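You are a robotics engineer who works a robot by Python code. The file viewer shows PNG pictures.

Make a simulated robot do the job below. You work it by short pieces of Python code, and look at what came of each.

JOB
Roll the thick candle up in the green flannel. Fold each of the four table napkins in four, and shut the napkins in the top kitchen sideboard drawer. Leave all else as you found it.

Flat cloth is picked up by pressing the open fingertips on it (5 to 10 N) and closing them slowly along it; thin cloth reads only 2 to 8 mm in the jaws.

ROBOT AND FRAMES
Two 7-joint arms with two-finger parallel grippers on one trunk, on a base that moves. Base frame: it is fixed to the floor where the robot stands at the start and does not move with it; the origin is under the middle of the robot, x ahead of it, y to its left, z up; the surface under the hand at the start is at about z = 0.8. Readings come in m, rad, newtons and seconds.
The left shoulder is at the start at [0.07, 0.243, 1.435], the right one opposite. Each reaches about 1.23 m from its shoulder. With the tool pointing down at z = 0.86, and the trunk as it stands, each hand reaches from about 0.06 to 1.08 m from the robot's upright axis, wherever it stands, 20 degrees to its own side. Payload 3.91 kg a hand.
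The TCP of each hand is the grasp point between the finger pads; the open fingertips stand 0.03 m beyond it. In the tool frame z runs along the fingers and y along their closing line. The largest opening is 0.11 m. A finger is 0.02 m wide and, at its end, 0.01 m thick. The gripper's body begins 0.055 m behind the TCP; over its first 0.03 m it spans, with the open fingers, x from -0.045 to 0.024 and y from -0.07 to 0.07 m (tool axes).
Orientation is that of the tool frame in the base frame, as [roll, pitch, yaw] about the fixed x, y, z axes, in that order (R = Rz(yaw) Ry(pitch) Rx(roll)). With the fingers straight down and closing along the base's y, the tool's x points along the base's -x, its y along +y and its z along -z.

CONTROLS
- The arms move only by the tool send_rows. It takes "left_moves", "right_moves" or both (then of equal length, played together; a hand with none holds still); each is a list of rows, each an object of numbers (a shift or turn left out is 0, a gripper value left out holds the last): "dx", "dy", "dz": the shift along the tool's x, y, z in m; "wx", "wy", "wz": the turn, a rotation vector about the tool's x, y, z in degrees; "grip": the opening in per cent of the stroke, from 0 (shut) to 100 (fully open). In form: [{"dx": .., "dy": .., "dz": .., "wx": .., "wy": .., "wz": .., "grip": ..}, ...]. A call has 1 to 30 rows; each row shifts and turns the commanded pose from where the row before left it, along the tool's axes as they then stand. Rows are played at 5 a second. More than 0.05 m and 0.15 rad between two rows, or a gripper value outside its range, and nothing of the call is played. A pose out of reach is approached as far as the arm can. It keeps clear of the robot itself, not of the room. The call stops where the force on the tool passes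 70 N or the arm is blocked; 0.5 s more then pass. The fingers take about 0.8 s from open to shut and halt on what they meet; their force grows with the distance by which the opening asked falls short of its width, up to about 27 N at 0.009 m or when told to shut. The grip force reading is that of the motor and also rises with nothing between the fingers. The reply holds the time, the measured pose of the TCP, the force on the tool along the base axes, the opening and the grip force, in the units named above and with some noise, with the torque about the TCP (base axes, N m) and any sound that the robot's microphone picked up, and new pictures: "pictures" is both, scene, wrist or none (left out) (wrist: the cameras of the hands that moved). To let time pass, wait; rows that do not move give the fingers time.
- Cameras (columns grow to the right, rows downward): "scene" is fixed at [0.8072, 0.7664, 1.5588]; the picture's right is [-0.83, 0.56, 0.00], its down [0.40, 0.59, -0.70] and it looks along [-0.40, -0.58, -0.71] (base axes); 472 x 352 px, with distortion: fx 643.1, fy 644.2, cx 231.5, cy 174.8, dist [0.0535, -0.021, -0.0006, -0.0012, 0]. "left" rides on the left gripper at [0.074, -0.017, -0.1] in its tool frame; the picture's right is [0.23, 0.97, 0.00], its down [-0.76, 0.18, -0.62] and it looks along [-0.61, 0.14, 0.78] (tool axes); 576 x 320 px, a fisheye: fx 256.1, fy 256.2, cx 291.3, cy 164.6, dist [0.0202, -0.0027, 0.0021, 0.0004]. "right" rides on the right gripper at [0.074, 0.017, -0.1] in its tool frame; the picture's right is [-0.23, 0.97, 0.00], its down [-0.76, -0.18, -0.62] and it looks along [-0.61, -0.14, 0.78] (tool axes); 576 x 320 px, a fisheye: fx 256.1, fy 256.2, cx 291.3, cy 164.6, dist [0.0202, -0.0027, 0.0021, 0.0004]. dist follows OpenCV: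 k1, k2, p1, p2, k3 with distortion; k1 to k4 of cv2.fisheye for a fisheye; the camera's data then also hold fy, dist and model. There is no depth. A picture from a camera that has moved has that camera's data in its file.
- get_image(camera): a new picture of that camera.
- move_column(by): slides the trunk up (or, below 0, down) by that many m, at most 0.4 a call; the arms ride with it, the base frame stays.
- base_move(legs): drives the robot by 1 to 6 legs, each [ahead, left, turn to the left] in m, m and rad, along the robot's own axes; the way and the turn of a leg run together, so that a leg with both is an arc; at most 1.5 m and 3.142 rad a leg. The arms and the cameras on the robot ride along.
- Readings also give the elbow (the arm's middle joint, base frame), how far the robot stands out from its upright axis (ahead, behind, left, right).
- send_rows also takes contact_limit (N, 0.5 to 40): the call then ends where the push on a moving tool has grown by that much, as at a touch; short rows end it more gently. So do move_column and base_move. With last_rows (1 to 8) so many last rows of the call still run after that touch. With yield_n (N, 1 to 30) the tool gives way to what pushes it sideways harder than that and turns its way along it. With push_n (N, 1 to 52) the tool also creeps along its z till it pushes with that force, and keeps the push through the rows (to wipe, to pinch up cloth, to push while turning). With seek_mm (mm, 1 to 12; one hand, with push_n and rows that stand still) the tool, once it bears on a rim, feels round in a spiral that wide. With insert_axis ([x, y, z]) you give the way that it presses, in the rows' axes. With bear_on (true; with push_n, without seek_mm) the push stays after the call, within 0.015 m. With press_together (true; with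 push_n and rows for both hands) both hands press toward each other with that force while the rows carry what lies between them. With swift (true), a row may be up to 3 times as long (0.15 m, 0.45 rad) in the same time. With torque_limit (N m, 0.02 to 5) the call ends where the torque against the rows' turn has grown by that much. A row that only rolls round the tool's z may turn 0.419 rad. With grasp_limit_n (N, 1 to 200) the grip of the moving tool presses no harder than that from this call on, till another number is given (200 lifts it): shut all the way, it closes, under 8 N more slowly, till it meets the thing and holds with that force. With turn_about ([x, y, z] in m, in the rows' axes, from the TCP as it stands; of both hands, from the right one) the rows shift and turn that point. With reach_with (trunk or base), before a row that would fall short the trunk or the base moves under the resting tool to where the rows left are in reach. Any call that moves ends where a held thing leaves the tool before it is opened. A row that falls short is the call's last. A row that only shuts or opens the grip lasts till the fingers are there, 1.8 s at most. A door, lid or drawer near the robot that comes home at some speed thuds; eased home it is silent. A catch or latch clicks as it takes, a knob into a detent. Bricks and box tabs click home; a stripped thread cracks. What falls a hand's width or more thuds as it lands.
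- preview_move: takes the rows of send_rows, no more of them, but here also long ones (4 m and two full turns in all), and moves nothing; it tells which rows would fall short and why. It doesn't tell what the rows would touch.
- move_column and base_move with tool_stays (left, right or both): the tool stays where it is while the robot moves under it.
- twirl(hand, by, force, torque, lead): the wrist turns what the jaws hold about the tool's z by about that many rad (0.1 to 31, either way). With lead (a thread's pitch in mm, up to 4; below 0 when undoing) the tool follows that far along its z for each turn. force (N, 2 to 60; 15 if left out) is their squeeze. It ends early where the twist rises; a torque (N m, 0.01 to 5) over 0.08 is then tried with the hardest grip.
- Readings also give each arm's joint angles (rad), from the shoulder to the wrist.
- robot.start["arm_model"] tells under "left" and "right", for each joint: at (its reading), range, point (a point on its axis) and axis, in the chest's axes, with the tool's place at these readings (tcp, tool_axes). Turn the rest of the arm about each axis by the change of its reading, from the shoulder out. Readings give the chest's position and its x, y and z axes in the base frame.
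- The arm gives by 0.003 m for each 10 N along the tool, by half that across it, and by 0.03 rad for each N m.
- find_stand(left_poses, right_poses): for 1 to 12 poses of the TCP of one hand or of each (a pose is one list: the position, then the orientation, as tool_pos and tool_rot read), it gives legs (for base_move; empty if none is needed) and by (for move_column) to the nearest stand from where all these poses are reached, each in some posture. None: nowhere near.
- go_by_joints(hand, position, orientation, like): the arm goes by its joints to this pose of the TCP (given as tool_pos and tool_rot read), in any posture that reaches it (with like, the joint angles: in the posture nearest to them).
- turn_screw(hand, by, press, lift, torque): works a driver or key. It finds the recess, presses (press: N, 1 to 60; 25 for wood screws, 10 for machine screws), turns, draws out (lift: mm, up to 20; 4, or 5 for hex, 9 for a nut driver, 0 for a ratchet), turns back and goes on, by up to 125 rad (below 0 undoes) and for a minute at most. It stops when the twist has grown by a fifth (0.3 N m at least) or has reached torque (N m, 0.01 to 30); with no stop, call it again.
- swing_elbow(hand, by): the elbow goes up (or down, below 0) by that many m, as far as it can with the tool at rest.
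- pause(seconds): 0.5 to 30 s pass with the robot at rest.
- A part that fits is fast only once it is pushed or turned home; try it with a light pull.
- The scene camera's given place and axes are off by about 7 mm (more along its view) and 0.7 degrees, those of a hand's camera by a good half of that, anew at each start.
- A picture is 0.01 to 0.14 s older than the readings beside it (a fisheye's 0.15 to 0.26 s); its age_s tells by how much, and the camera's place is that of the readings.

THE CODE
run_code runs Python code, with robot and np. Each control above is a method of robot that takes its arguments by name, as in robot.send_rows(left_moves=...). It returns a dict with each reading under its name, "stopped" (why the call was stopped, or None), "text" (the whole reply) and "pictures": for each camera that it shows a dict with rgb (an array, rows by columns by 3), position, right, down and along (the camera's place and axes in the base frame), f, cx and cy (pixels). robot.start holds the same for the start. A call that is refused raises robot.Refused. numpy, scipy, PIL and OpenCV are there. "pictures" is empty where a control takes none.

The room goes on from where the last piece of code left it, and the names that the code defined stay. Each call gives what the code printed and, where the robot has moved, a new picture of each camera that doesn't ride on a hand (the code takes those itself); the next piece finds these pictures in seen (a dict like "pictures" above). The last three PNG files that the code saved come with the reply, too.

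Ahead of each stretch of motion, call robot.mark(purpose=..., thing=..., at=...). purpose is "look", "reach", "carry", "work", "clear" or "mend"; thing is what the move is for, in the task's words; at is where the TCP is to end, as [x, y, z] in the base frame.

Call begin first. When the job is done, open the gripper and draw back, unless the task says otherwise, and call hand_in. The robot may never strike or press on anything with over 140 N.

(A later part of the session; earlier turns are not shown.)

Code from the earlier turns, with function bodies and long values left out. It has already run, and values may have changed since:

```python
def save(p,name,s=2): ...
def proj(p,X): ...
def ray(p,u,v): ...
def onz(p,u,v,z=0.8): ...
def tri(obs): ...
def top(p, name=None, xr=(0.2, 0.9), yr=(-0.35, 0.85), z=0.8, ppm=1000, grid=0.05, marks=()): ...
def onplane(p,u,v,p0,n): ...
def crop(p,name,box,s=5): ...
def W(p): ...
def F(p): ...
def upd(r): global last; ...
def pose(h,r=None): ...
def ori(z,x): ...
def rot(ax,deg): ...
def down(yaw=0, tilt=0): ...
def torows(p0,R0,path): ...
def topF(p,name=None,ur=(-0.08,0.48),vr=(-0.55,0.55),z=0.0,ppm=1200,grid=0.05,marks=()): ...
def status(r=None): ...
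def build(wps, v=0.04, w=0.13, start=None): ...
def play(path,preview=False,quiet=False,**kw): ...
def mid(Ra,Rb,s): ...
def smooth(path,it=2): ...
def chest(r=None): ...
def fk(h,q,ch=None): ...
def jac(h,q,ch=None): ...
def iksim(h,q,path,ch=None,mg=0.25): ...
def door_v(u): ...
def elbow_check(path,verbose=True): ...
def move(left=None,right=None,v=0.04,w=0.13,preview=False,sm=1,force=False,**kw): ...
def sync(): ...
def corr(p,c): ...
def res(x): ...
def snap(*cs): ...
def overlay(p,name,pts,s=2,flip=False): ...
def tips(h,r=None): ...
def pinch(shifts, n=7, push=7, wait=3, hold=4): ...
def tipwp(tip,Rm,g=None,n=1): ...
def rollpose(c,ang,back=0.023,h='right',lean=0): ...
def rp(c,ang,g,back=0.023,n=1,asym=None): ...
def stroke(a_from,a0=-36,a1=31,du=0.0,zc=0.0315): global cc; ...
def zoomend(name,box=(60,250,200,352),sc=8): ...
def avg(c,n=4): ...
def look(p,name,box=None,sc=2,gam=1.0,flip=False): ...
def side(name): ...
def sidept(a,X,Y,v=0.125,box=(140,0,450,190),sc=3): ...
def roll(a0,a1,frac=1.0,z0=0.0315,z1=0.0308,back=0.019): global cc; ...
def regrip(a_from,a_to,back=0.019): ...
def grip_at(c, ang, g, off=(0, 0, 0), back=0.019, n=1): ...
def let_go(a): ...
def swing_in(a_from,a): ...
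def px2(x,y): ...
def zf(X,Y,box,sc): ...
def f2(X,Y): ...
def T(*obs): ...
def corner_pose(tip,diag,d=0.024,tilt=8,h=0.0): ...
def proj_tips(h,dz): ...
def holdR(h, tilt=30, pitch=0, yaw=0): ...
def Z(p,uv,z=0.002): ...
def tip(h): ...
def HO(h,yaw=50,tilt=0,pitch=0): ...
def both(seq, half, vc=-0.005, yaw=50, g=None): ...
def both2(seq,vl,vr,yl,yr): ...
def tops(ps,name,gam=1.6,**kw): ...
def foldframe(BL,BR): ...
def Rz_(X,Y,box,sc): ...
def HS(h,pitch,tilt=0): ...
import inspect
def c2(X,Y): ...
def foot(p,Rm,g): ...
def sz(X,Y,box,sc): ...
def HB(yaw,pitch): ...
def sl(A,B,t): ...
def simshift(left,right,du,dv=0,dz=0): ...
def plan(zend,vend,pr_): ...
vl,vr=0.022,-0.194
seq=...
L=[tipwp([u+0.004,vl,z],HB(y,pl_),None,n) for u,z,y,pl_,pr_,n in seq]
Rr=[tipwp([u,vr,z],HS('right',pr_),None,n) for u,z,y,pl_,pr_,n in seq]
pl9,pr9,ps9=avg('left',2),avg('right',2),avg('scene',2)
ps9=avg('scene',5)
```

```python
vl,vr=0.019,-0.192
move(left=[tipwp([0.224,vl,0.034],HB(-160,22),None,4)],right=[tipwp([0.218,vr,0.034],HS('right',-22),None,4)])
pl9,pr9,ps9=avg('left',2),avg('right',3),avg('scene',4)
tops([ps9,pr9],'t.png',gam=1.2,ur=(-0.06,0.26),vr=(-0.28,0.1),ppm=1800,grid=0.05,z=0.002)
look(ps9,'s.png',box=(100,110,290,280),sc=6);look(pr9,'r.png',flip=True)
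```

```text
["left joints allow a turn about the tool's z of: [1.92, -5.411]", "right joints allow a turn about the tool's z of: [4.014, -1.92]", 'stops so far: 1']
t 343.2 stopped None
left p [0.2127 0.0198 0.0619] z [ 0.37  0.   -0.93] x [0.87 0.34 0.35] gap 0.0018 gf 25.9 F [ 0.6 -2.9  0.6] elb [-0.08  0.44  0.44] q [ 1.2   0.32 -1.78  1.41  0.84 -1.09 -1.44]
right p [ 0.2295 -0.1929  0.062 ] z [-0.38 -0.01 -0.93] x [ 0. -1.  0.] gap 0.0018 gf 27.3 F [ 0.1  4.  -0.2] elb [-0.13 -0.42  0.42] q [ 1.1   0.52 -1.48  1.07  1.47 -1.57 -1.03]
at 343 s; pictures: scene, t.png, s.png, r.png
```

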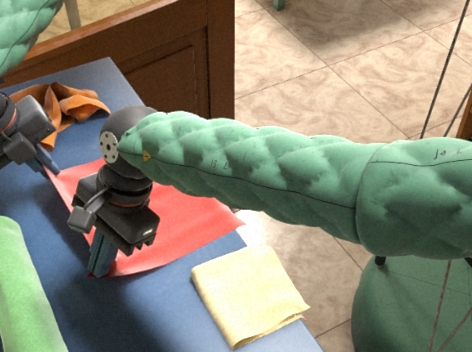

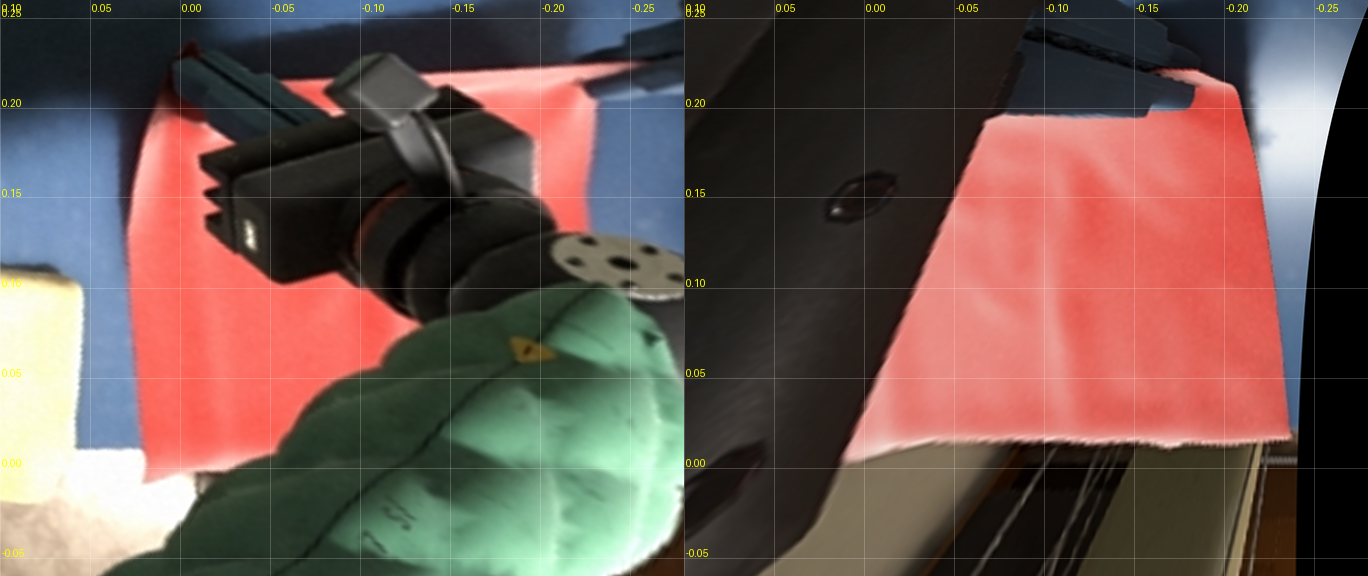

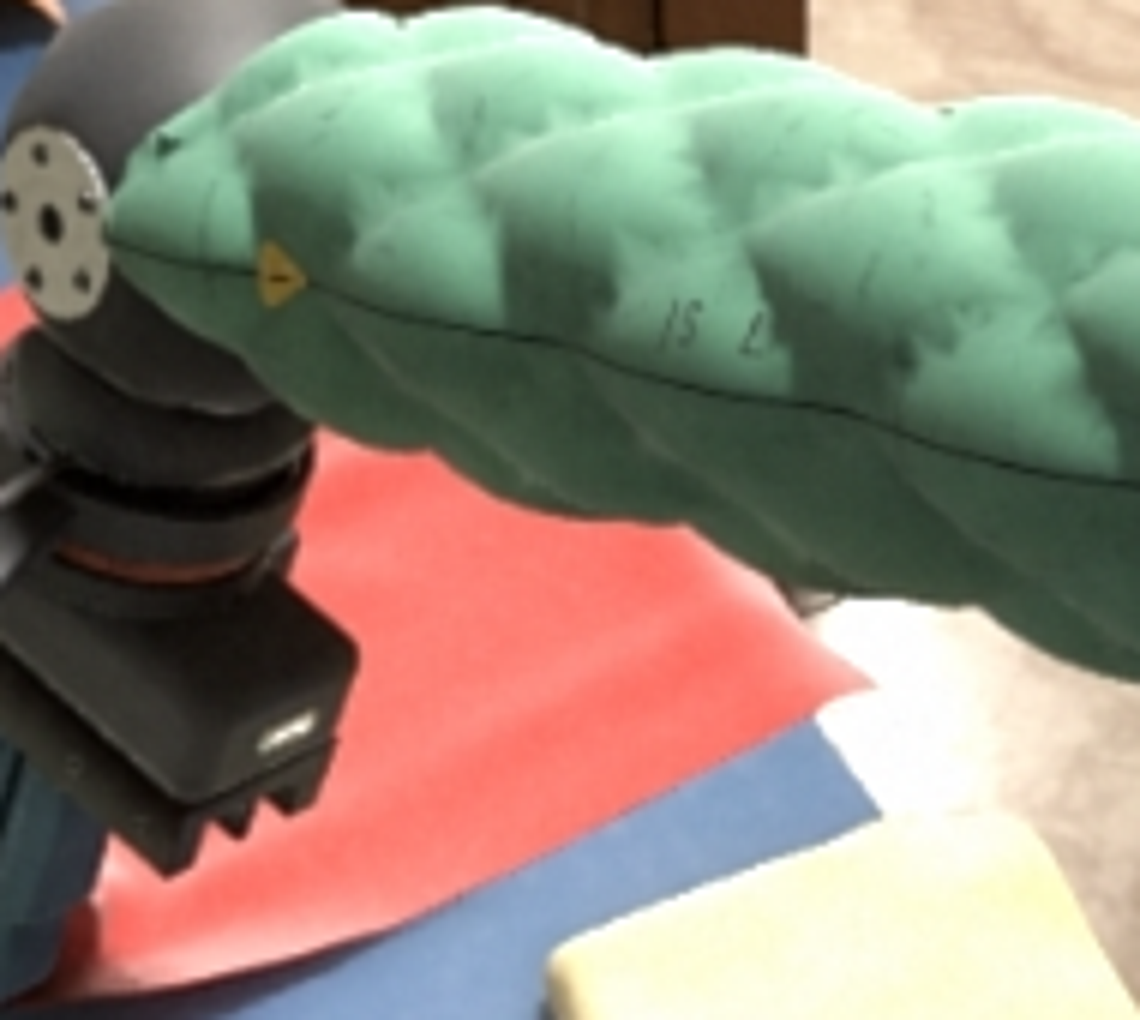

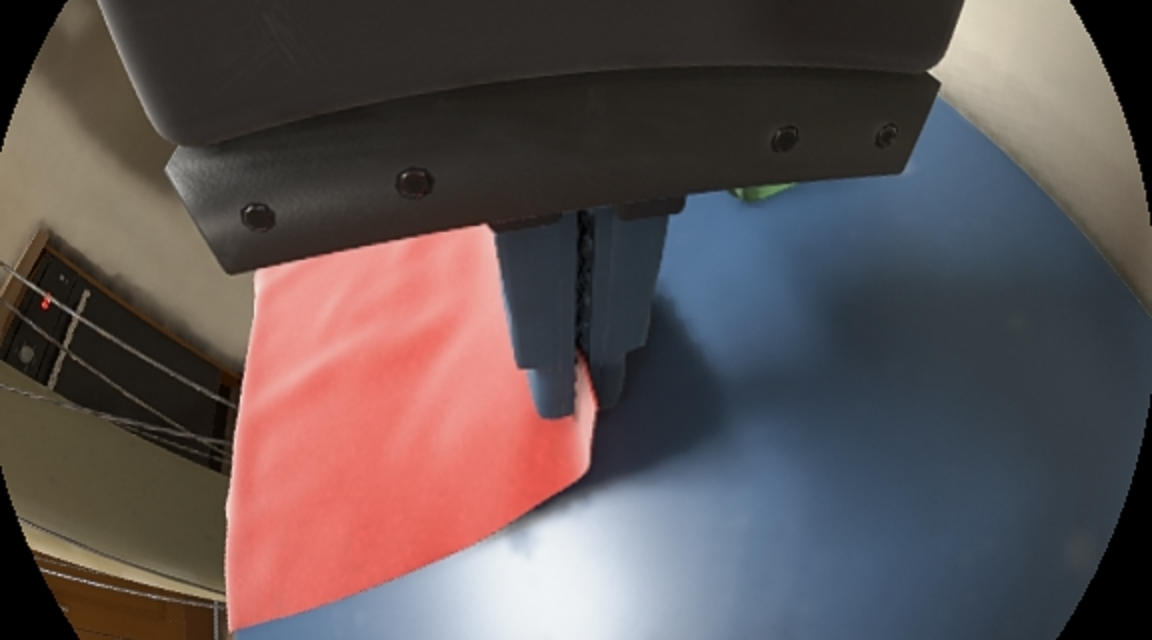

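```python
seq=[(0.185,0.08,-8,-155,32,3),(0.135,0.09,16,-150,48,3),(0.085,0.07,40,-145,68,3),(0.05,0.04,57,-142,84,3),(0.034,0.022,64,-140,92,2)]
def vv(u,a,b): return b+(a-b)*(u-0.025)/(0.22-0.025)
L=[tipwp([u-0.002,vv(u,0.018,0.0),z+0.003],HB(y,pl_),None,n) for u,z,pr_,y,pl_,n in seq]
Rr=[tipwp([u,vv(u,-0.191,-0.212),z],HS('right',pr_),None,n) for u,z,pr_,y,pl_,n in seq]
move(left=L,right=Rr,preview=True)
```

```text
left elbow clearance 0.37 at [-0.1   0.48  0.41] end [-0.16  0.42  0.28] minz 0.28 q_end [ 0.88  0.3  -2.03  1.6  -0.78 -1.69 -0.36] least margin j6 0.31
   right elbow clearance 0.16 at [-0.3  -0.61  0.41] end [-0.36 -0.61  0.35] minz 0.35 q_end [ 0.6   0.96 -1.5   1.95 -0.55 -1.04  0.25] least margin j6 0.48
16 rows: every row is in reach
at 343 s; pictures: scene
```

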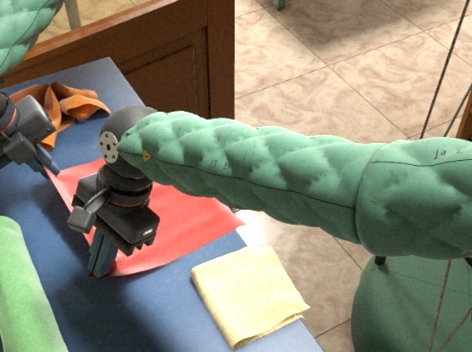

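```python
robot.mark(purpose='work',thing='red table napkin, first fold',at=list(W([0.0,-0.1,0.03])))
move(left=L,right=Rr)
pl9,pr9,ps9=avg('left',2),avg('right',3),avg('scene',4)
look(ps9,'s.png',box=(90,110,330,290),sc=5);look(pr9,'r.png',flip=True);look(pl9,'l.png',flip=True)
```

```text
["left joints allow a turn about the tool's z of: [2.967, -3.665]", "right joints allow a turn about the tool's z of: [4.712, -3.84]", 'stops so far: 1']
t 347.2 stopped None
left p [0.0014 0.0014 0.0237] z [ 1.   -0.    0.04] x [-0.03  0.64  0.76] gap 0.0018 gf 25.2 F [1.7 1.  0.7] elb [-0.17  0.43  0.29] q [ 0.88  0.29 -2.04  1.61 -0.78 -1.7  -0.36]
right p [ 0.007  -0.2111  0.0361] z [ 0.9  -0.   -0.44] x [-0. -1.  0.] gap 0.0018 gf 26.9 F [-0.5  0.8 -1. ] elb [-0.37 -0.6   0.35] q [ 0.57  0.96 -1.47  1.96 -0.55 -1.03  0.24]
at 347 s; pictures: scene, s.png, r.png, l.png
```

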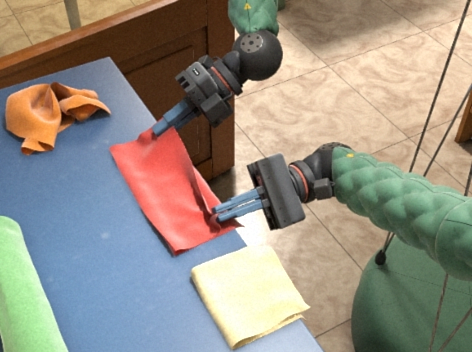

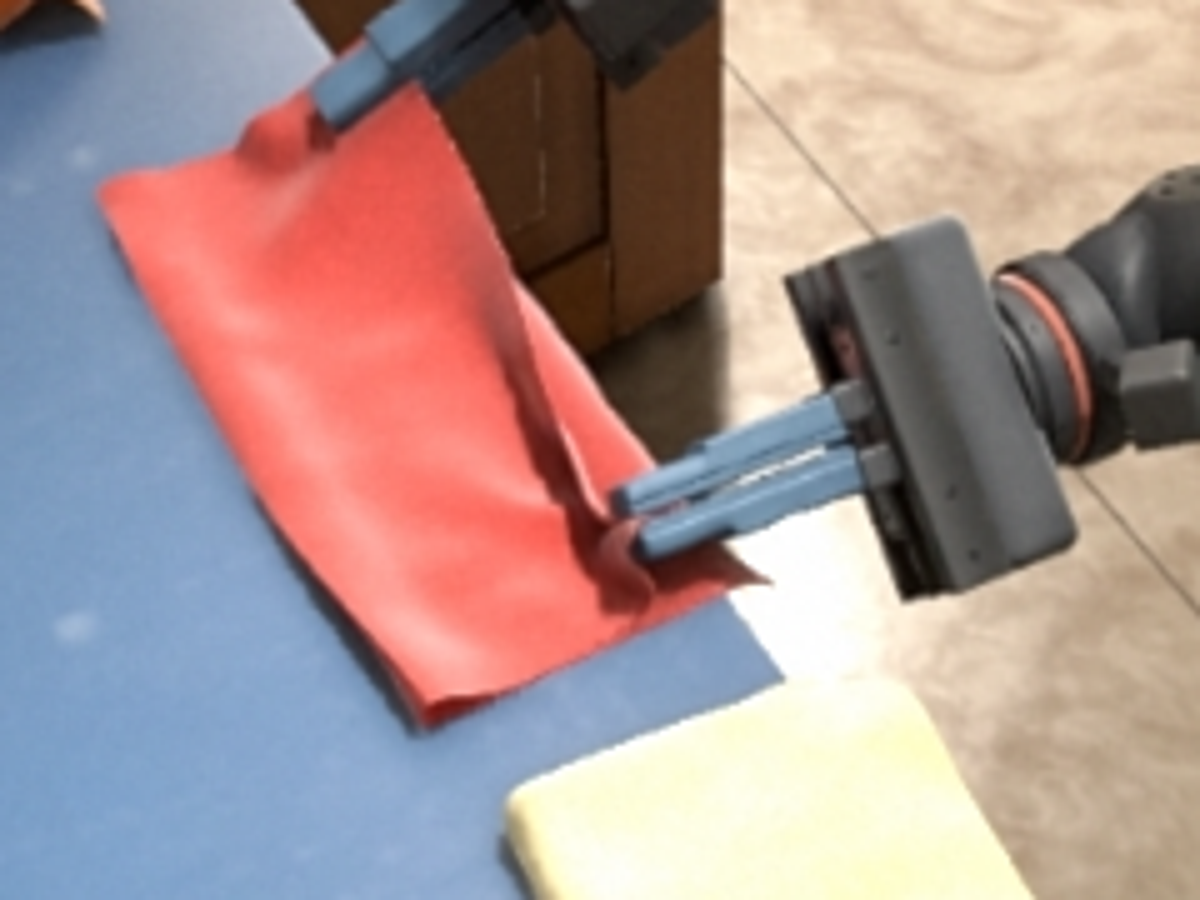

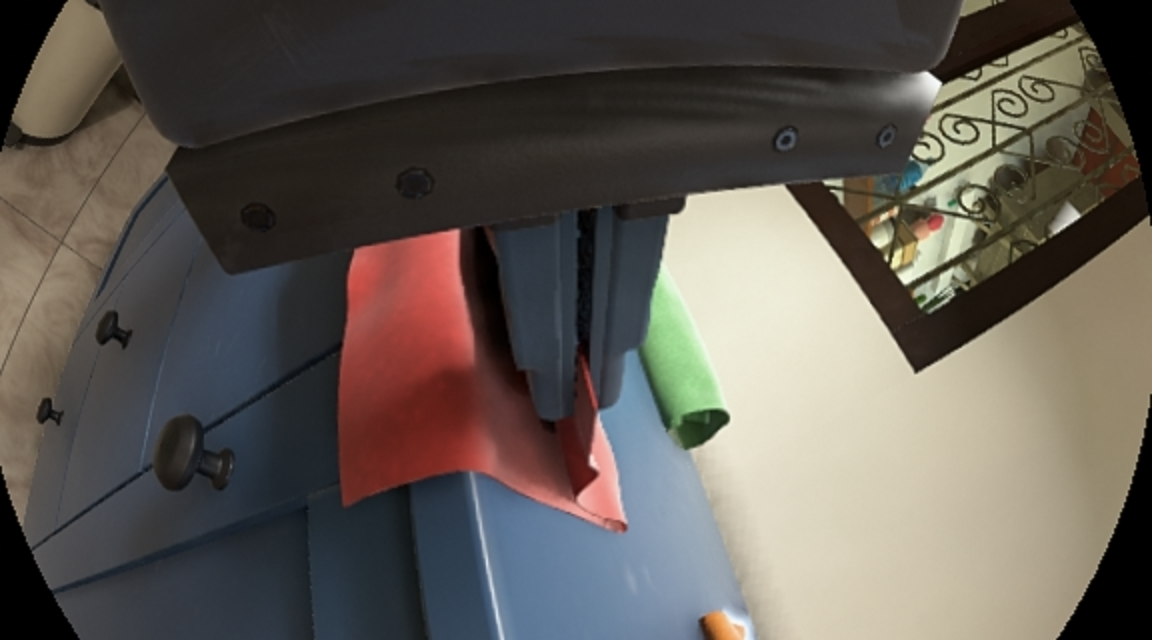

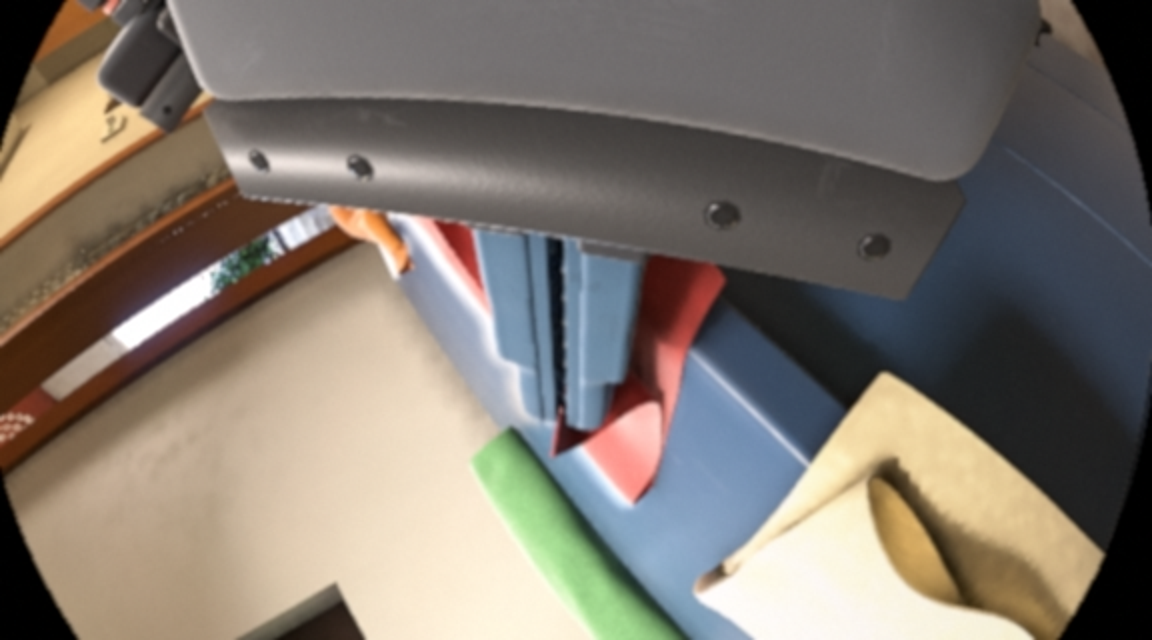

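```python
bs=(90,110,330,290)
print('spine R',T((ps9,sz(98,195,bs,5)),(pr9,f2(626,530))))
print('spine L',T((ps9,sz(425,728,bs,5)),(pl9,f2(635,503))))
print('BL',T((ps9,sz(772,583,bs,5)),(pl9,f2(724,268))))
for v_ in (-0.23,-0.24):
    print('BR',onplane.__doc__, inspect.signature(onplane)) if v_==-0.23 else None
def onv(p,uv,v_):
    o=F(p['position']);q=Z(p,uv,o[2]-0.1) ;d=q-o
    return o+d*(v_-o[1])/d[1]
for q in [(343,505),(465,472),(410,483),(595,470),(580,352)]:
    print(q,onv(pr9,f2(*q),-0.234).round(4))
tops([ps9],'t.png',gam=1.2,ur=(-0.06,0.2),vr=(-0.28,0.1),ppm=2500,grid=0.05,z=0.003)
```

```text
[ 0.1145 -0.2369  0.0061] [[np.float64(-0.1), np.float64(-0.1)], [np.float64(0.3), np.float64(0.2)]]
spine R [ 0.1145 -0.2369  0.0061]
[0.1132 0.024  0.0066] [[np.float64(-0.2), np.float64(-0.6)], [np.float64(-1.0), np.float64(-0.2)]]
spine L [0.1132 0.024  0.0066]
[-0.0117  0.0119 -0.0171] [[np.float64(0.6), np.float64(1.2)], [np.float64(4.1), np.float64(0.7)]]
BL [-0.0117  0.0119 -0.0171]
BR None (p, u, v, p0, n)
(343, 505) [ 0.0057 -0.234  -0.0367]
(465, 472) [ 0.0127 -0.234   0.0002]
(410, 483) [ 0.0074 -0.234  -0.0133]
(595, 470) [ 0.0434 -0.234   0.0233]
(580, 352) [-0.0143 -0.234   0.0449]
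at 347 s; pictures: t.png
```

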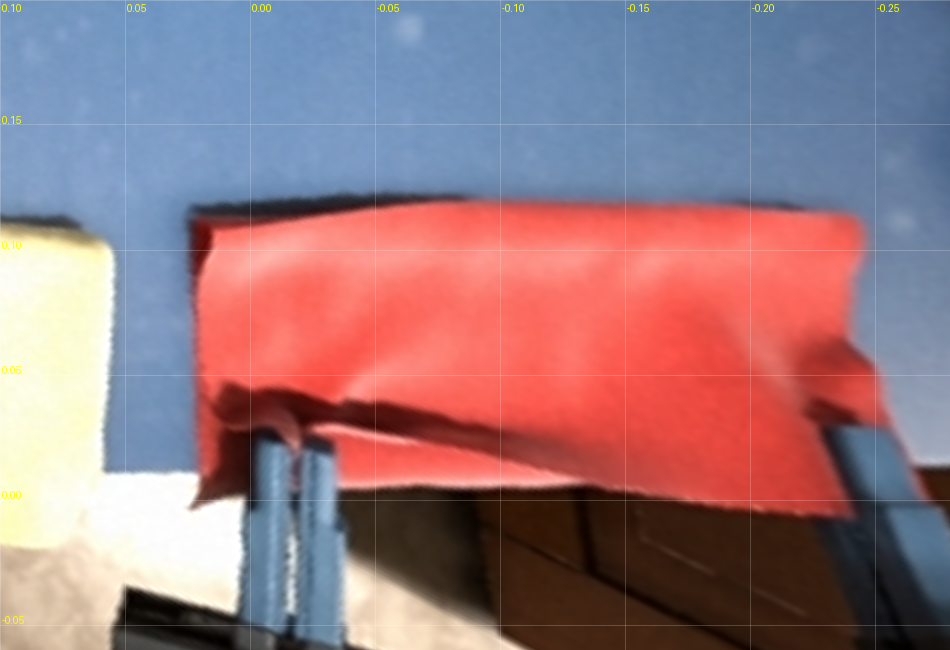

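```python
move(left=[tipwp([0.016,0.001,0.019],HB(-140,98),None,4)],right=[tipwp([0.004,-0.211,0.015],HS('right',76),None,4)])
pl9,pr9,ps9=avg('left',2),avg('right',3),avg('scene',4)
look(ps9,'s.png',box=bs,sc=5);look(pr9,'r.png',flip=True);look(pl9,'l.png',flip=True)
```

```text
["left joints allow a turn about the tool's z of: [2.967, -3.491]", "right joints allow a turn about the tool's z of: [5.061, -3.84]", 'stops so far: 1']
t 348.7 stopped None
left p [-0.0136  0.001   0.0151] z [0.99 0.   0.14] x [-0.11  0.64  0.76] gap 0.0018 gf 26.0 F [2.  0.7 3.1] elb [-0.19  0.42  0.26] q [ 0.82  0.29 -2.01  1.56 -0.92 -1.74 -0.37]
right p [-0.0252 -0.2113  0.0224] z [ 0.97  0.   -0.24] x [-0. -1. -0.] gap 0.0018 gf 26.9 F [-0.5  1.5 -1. ] elb [-0.4  -0.6   0.33] q [ 0.47  0.94 -1.47  1.91 -0.9  -1.12  0.42]
at 350 s; pictures: scene, s.png, r.png, l.png
```

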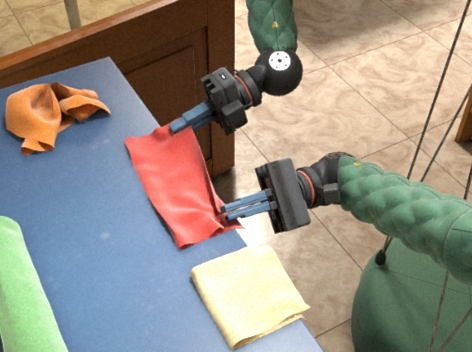

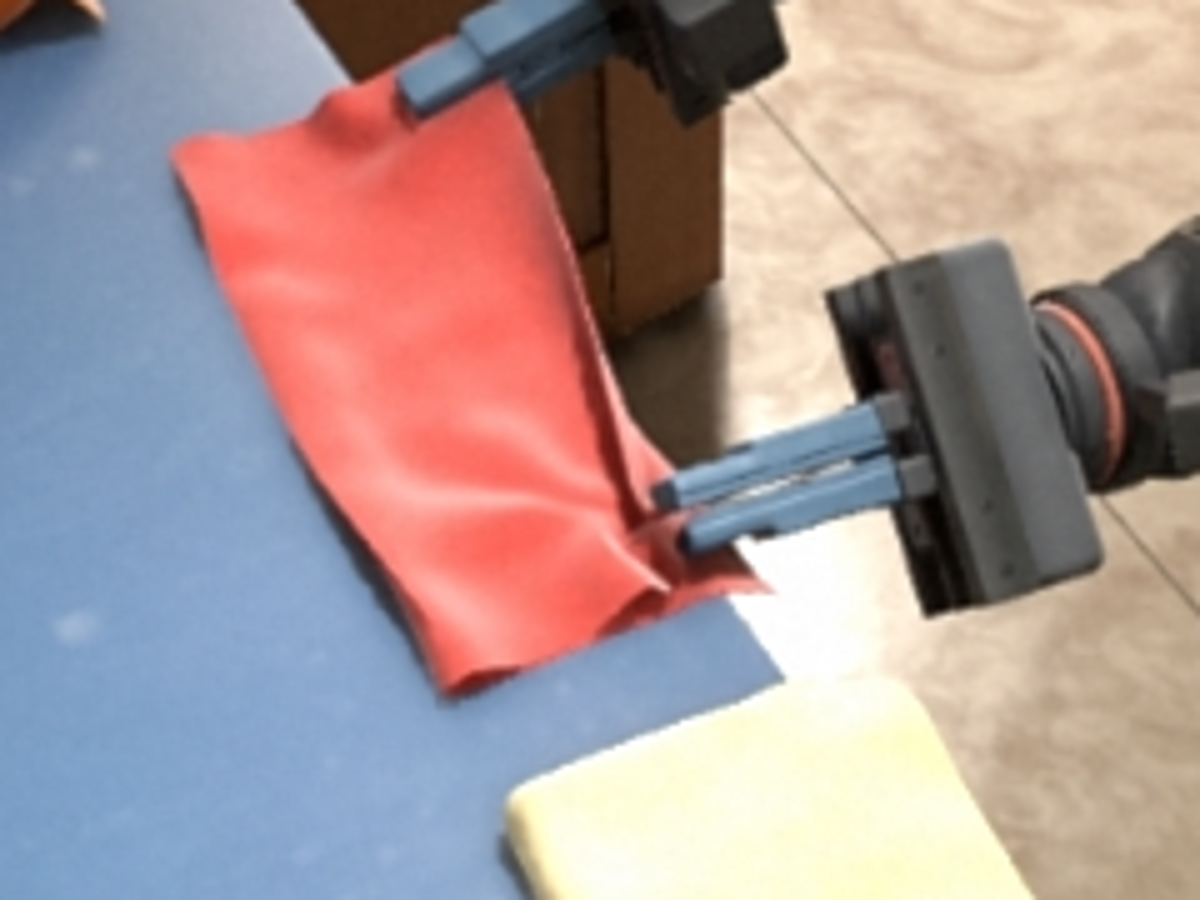

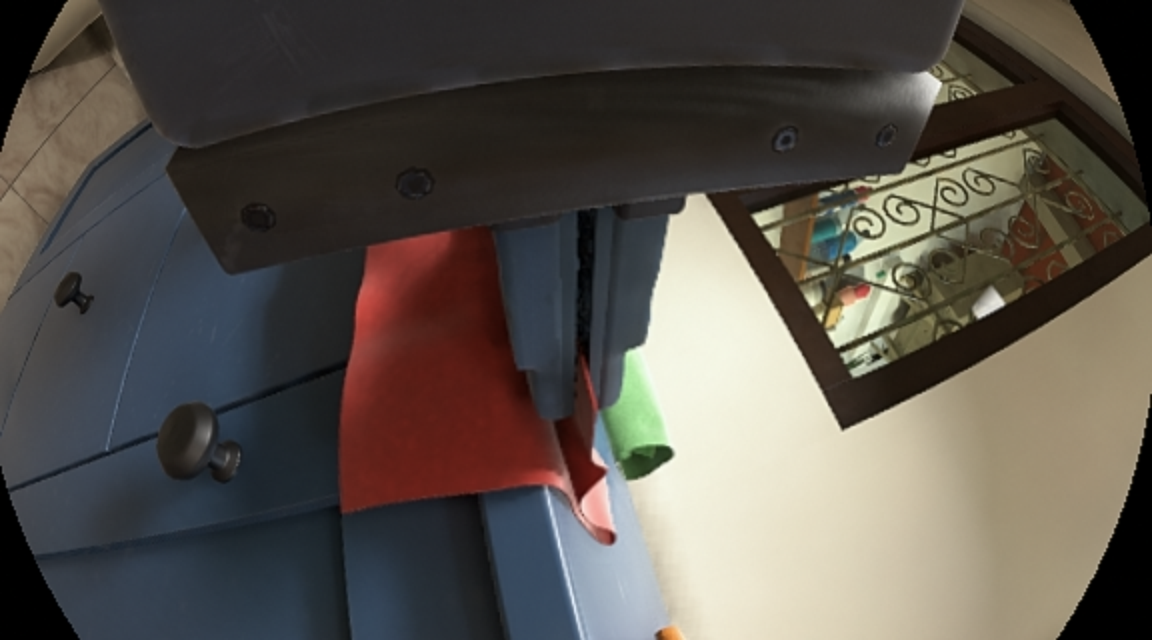

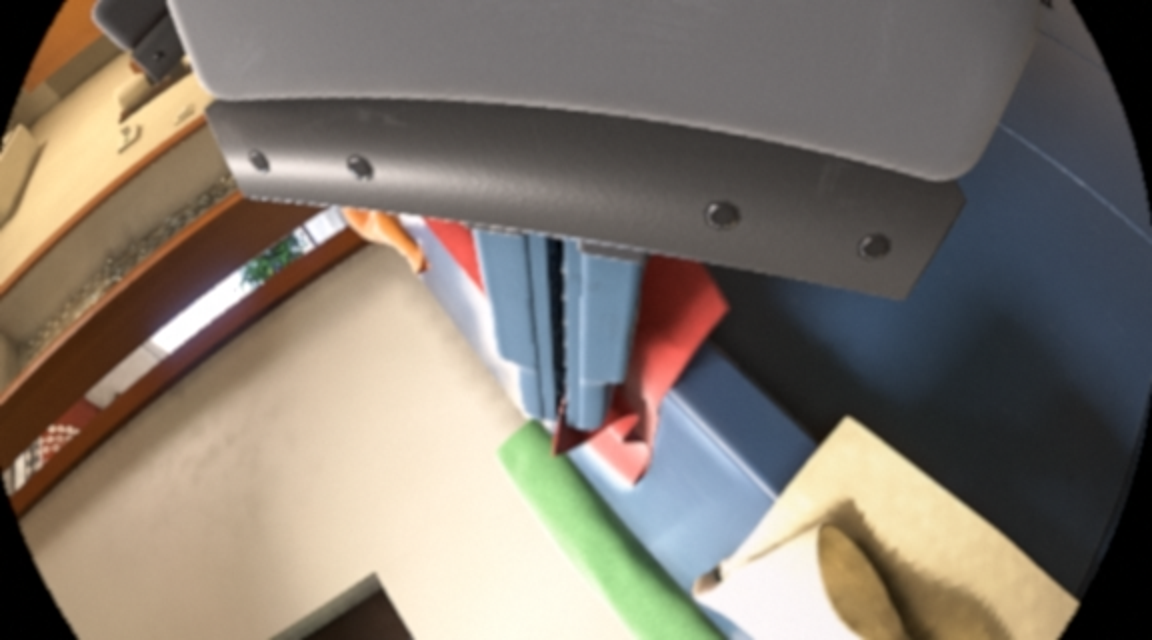

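```python
robot.mark(purpose='mend',thing='red table napkin',at=list(W([0.22,-0.085,0.06])))
seq=[(0.045,0.05,52,-142,75,3),(0.11,0.075,18,-150,48,4),(0.175,0.055,-10,-155,28,4),(0.205,0.036,-22,-158,22,2),(0.221,0.034,-22,-158,22,2)]
L=[tipwp([u+0.008,0.012,z],HB(y,pl_),None,n) for u,z,pr_,y,pl_,n in seq]
Rr=[tipwp([u,-0.197,z],HS('right',pr_),None,n) for u,z,pr_,y,pl_,n in seq]
move(left=L,right=Rr,quiet=True)
pa,pb=snap('right','scene')
seq=[(0.19,0.075,-14,-155,28,3),(0.15,0.105,0,-152,38,4)]
L=[tipwp([u+0.006,0.011,z+0.003],HB(y,pl_),None,n) for u,z,pr_,y,pl_,n in seq]
Rr=[tipwp([u,-0.198,z],HS('right',pr_),None,n) for u,z,pr_,y,pl_,n in seq]
robot.mark(purpose='work',thing='red table napkin, first fold',at=list(W([0.0,-0.1,0.03])))
move(left=L,right=Rr)
pl9,pr9,ps9=avg('left',2),avg('right',3),avg('scene',4)
look(ps9,'s.png',box=bs,sc=5);look(pr9,'r.png',flip=True);look(pl9,'l.png',flip=True)
```

```text
["left joints allow a turn about the tool's z of: [1.745, -5.236]", "right joints allow a turn about the tool's z of: [4.014, -1.92]", 'stops so far: 1']
   ["left joints allow a turn about the tool's z of: [2.618, -4.189]", "right joints allow a turn about the tool's z of: [3.84, -2.269]", 'stops so far: 1']
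t 356.2 stopped None
left p [0.1374 0.0103 0.1321] z [ 0.61  0.01 -0.79] x [0.7  0.46 0.55] gap 0.0018 gf 25.6 F [ 0.2  0.1 -0.1] elb [-0.1   0.48  0.42] q [ 1.16  0.4  -1.73  1.74  0.44 -1.3  -1.05]
right p [ 0.1496 -0.1989  0.1351] z [ 0.  0. -1.] x [-0. -1. -0.] gap 0.0018 gf 26.6 F [-0.1  1.  -0.2] elb [-0.2  -0.54  0.45] q [ 1.09  0.8  -1.46  1.65  1.21 -1.35 -0.7 ]
at 356 s; pictures: scene, s.png, r.png, l.png
```

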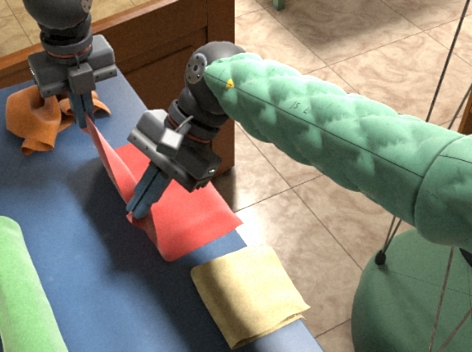

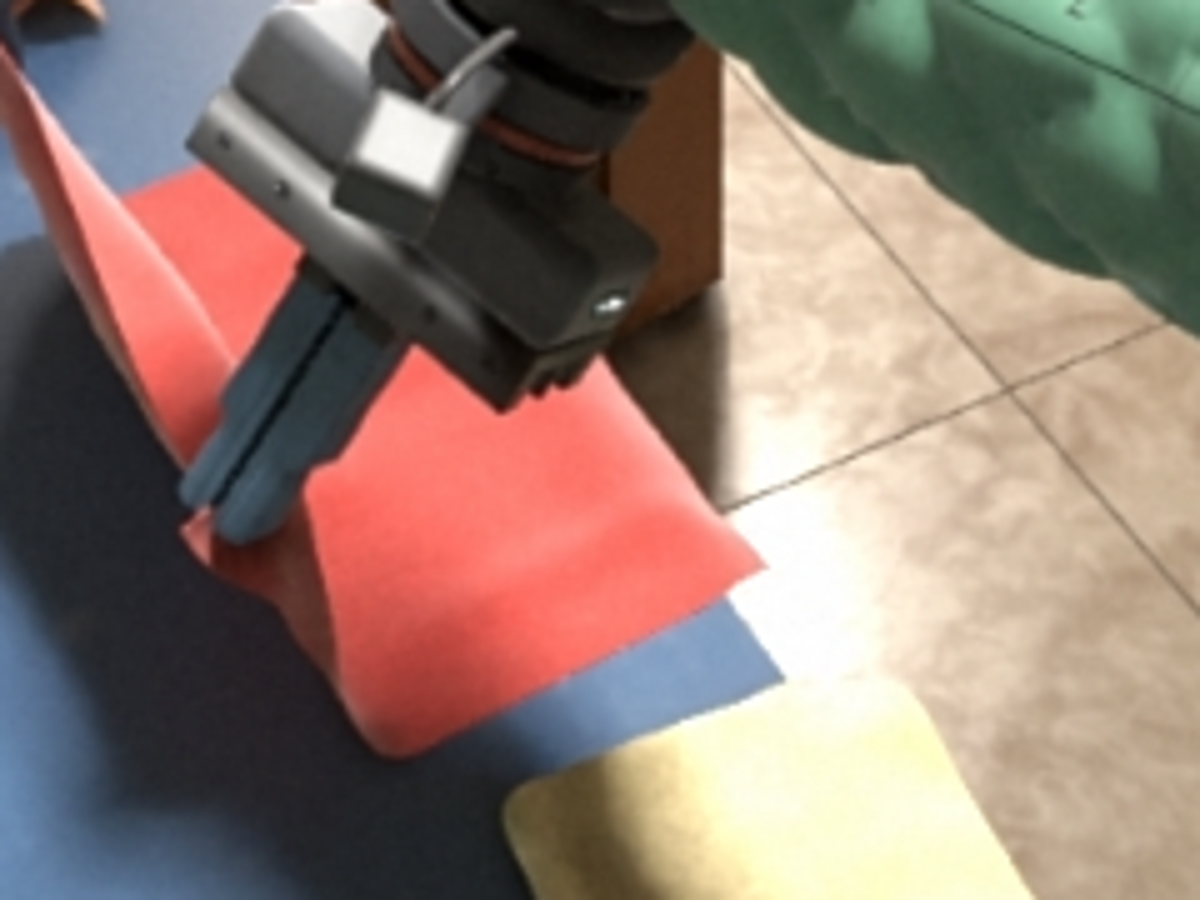

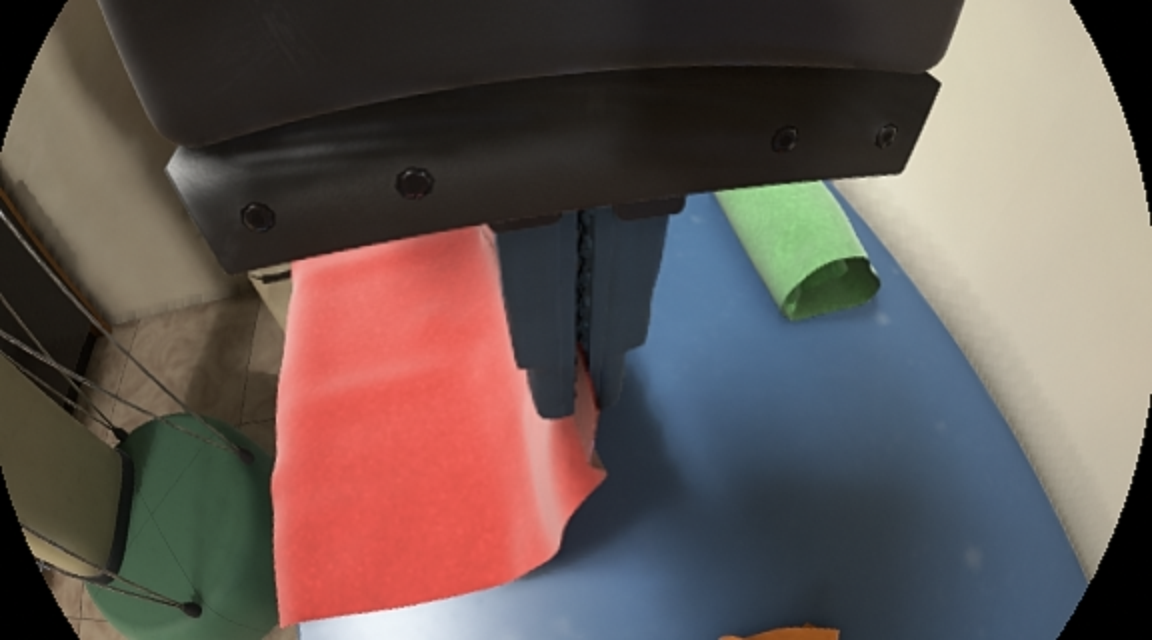

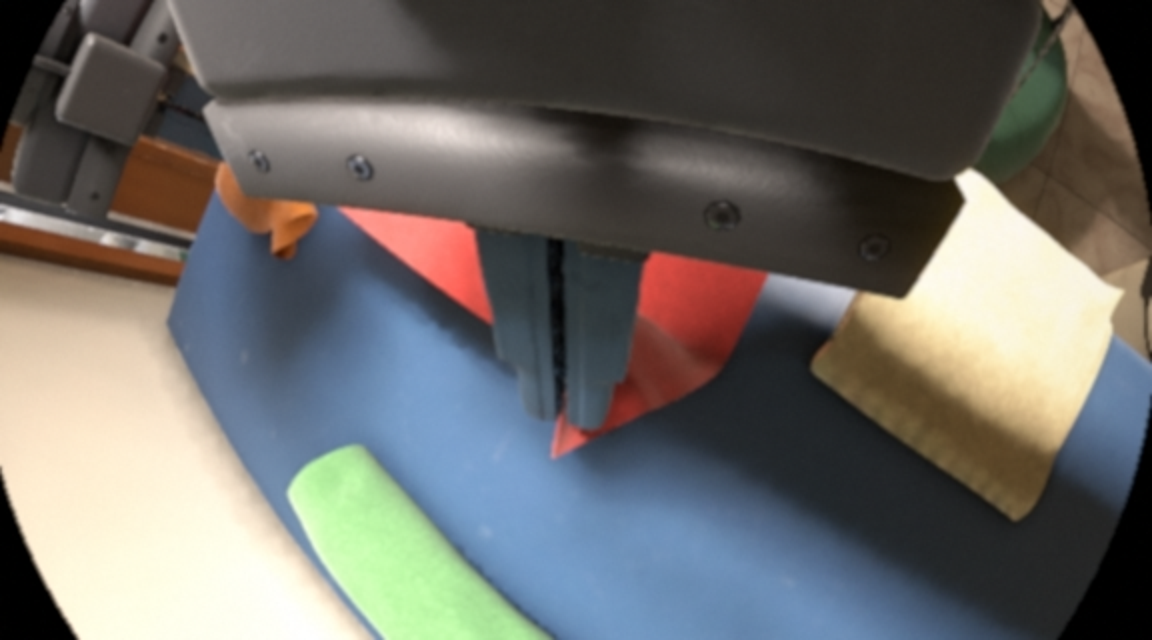

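```python
print('BR',Z(pr9,f2(280,627),0.0).round(4),Z(pr9,f2(280,627),-0.005).round(4),'edge',Z(pr9,f2(300,630),0.0).round(4))
print('BL',Z(ps9,sz(768,567,bs,5),0.0).round(4),Z(ps9,sz(768,567,bs,5),-0.005).round(4),'edge',Z(ps9,sz(728,597,bs,5),0.0).round(4))
tops([ps9,pr9],'t.png',gam=1.2,ur=(-0.06,0.2),vr=(-0.28,0.1),ppm=1800,grid=0.05,z=0.001)
```

```text
BR [ 0.0063 -0.2398  0.    ] [ 0.0036 -0.2391 -0.005 ] edge [ 0.017  -0.2416  0.    ]
BL [-0.007   0.0155  0.    ] [-0.0091  0.0119 -0.005 ] edge [0.0095 0.02   0.    ]
at 356 s; pictures: t.png
```

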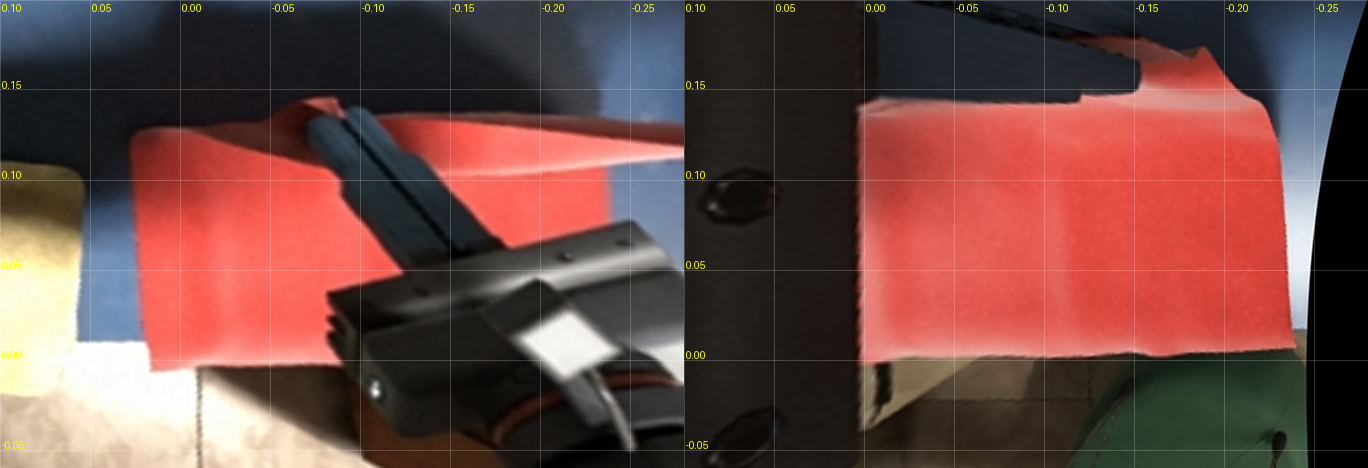

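```python
seq=[(0.122,0.10,8,-150,46,2),(0.095,0.08,22,-148,58,2),(0.068,0.055,42,-145,73,2),(0.044,0.031,58,-142,87,2),(0.031,0.018,66,-140,95,2)]
def vv(u,a,b): return b+(a-b)*(u-0.03)/(0.15-0.03)
L=[tipwp([u-0.005*(0.15-u)/0.12,vv(u,0.010,-0.003),z+0.003],HB(y,pl_),None,n) for u,z,pr_,y,pl_,n in seq]
Rr=[tipwp([u,vv(u,-0.199,-0.215),z],HS('right',pr_),None,n) for u,z,pr_,y,pl_,n in seq]
move(left=L,right=Rr)
pl9,pr9,ps9=avg('left',2),avg('right',3),avg('scene',4)
look(ps9,'s.png',box=bs,sc=5);look(pr9,'r.png',flip=True);look(pl9,'l.png',flip=True)
```

```text
["left joints allow a turn about the tool's z of: [2.967, -3.491]", "right joints allow a turn about the tool's z of: [4.712, -3.84]", 'stops so far: 1']
t 359.9 stopped None
left p [-0.0025 -0.0033  0.0185] z [1.   0.   0.08] x [-0.06  0.65  0.76] gap 0.0018 gf 25.5 F [1.7 0.8 1.9] elb [-0.18  0.42  0.27] q [ 0.85  0.28 -2.02  1.57 -0.84 -1.71 -0.36]
right p [ 0.0029 -0.215   0.0309] z [ 0.91 -0.   -0.41] x [-0. -1. -0.] gap 0.0018 gf 26.6 F [-0.7  0.9 -0.7] elb [-0.38 -0.6   0.35] q [ 0.56  0.96 -1.47  1.94 -0.61 -1.04  0.28]
at 361 s; pictures: scene, s.png, r.png, l.png
```

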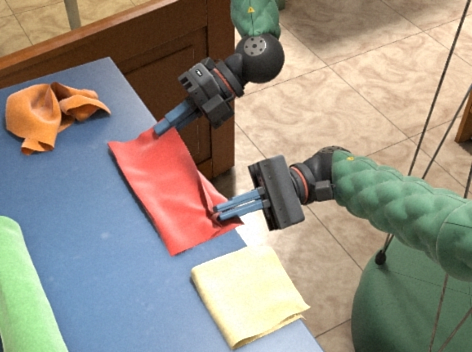

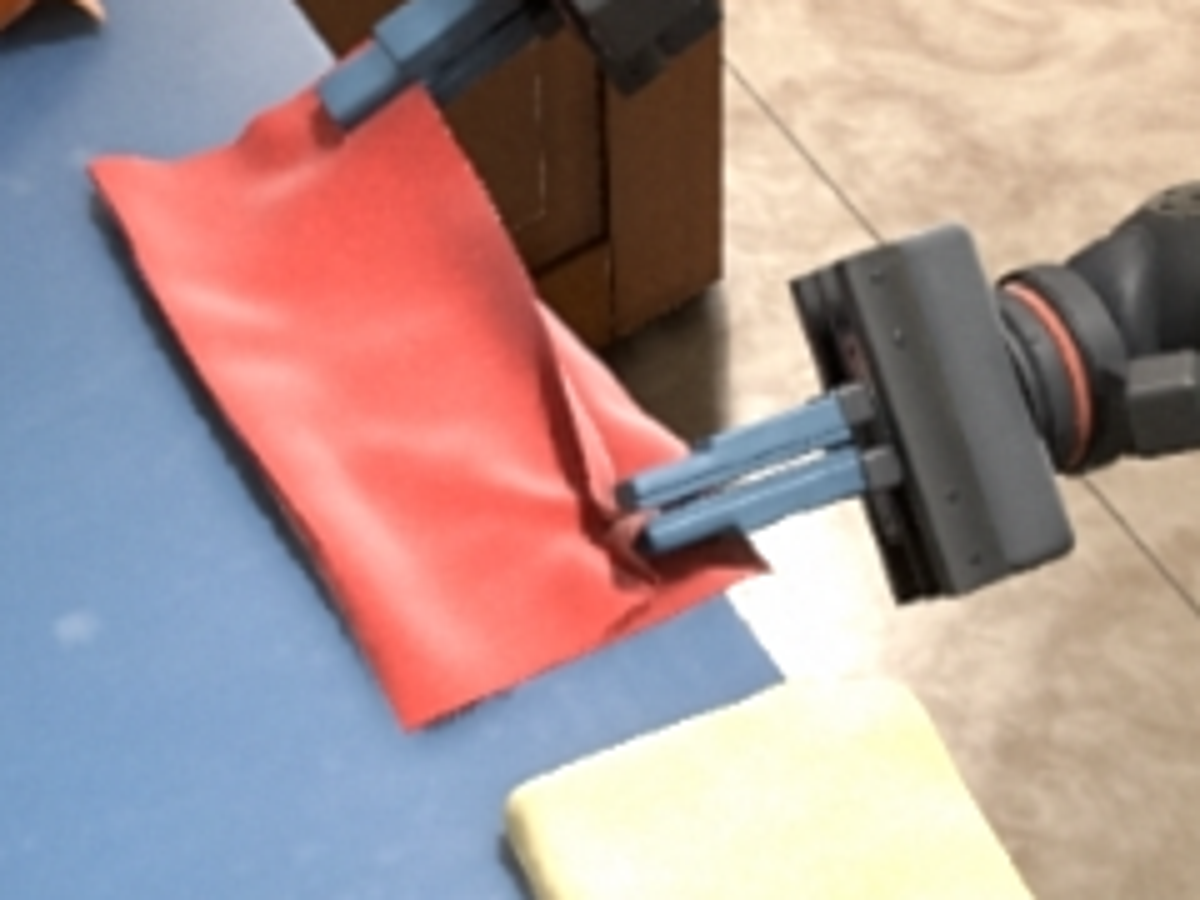

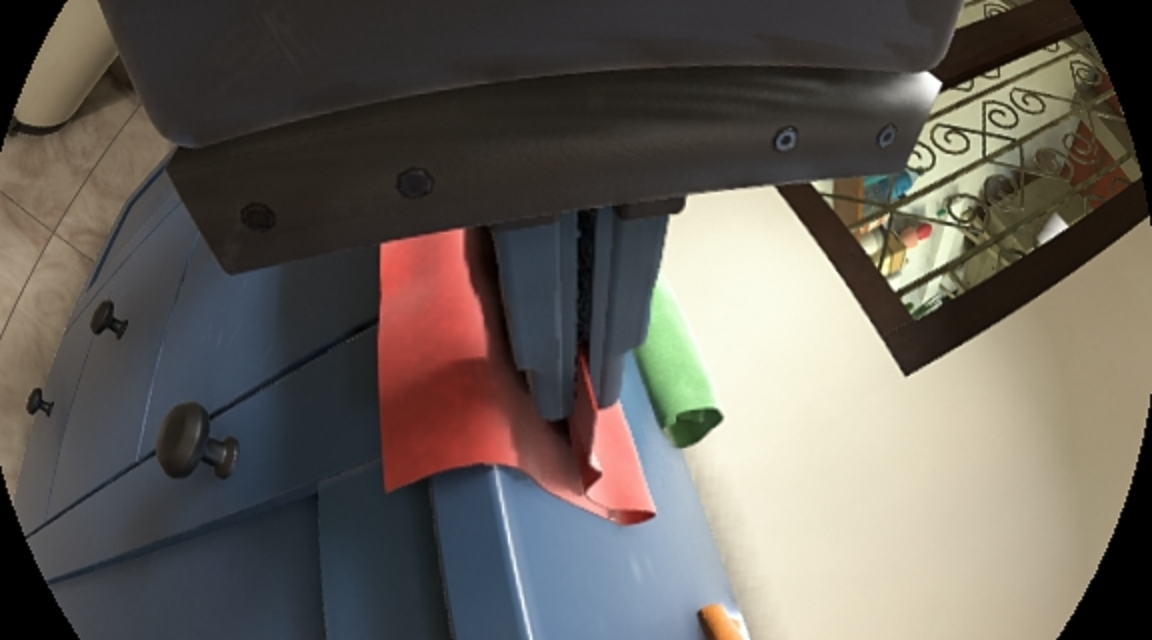

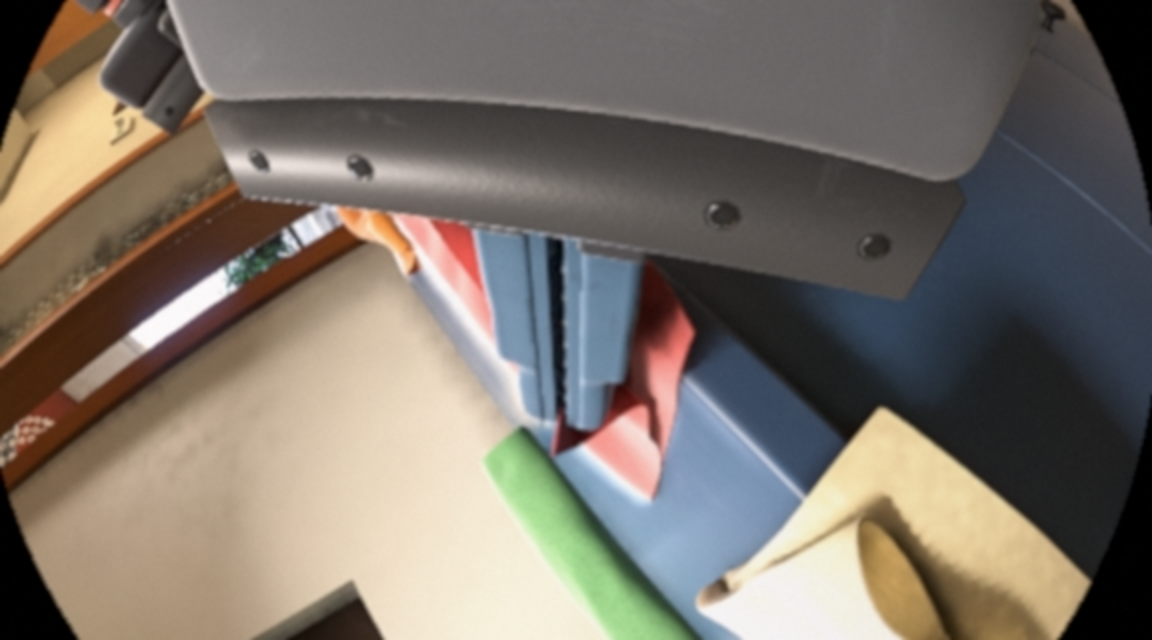

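```python
robot.mark(purpose='clear',thing='red table napkin',at=list(W([-0.07,-0.1,0.03])))
L=[tipwp([0.022,-0.003,0.026],HB(-140,96),0.024,4),tipwp([-0.005,0.0,0.024],HB(-140,96),0.024,2),tipwp([-0.05,0.02,0.03],HB(-135,92),0.03,3)]
Rr=[tipwp([0.031,-0.215,0.027],HS('right',70),0.022,4),tipwp([0.0,-0.213,0.027],HS('right',76),0.024,2),tipwp([-0.045,-0.195,0.02],HS('right',84),0.035,3)]
move(left=L,right=Rr,sm=0)
pl9,pr9,ps9=avg('left',2),avg('right',3),avg('scene',4)
look(ps9,'s.png',box=bs,sc=5);look(pr9,'r.png',flip=True);look(pl9,'l.png',flip=True)
```

```text
["left joints allow a turn about the tool's z of: [2.967, -3.491]", "right joints allow a turn about the tool's z of: [2.618, -3.665]", 'stops so far: 1']
t 363.1 stopped None
left p [-0.0798  0.0203  0.028 ] z [1.   0.   0.04] x [-0.03  0.71  0.71] gap 0.0301 gf 0.1 F [1.6 1.1 1.1] elb [-0.22  0.47  0.25] q [ 0.76  0.37 -1.97  1.73 -0.93 -1.75 -0.38]
right p [-0.0748 -0.1948  0.0226] z [ 0.99  0.   -0.1 ] x [ 0. -1.  0.] gap 0.0348 gf 0.0 F [-0.4  1.  -1.1] elb [-0.42 -0.59  0.31] q [ 0.41  0.92 -1.5   1.92 -1.1  -1.24  0.48]
at 364 s; pictures: scene, s.png, r.png, l.png
```

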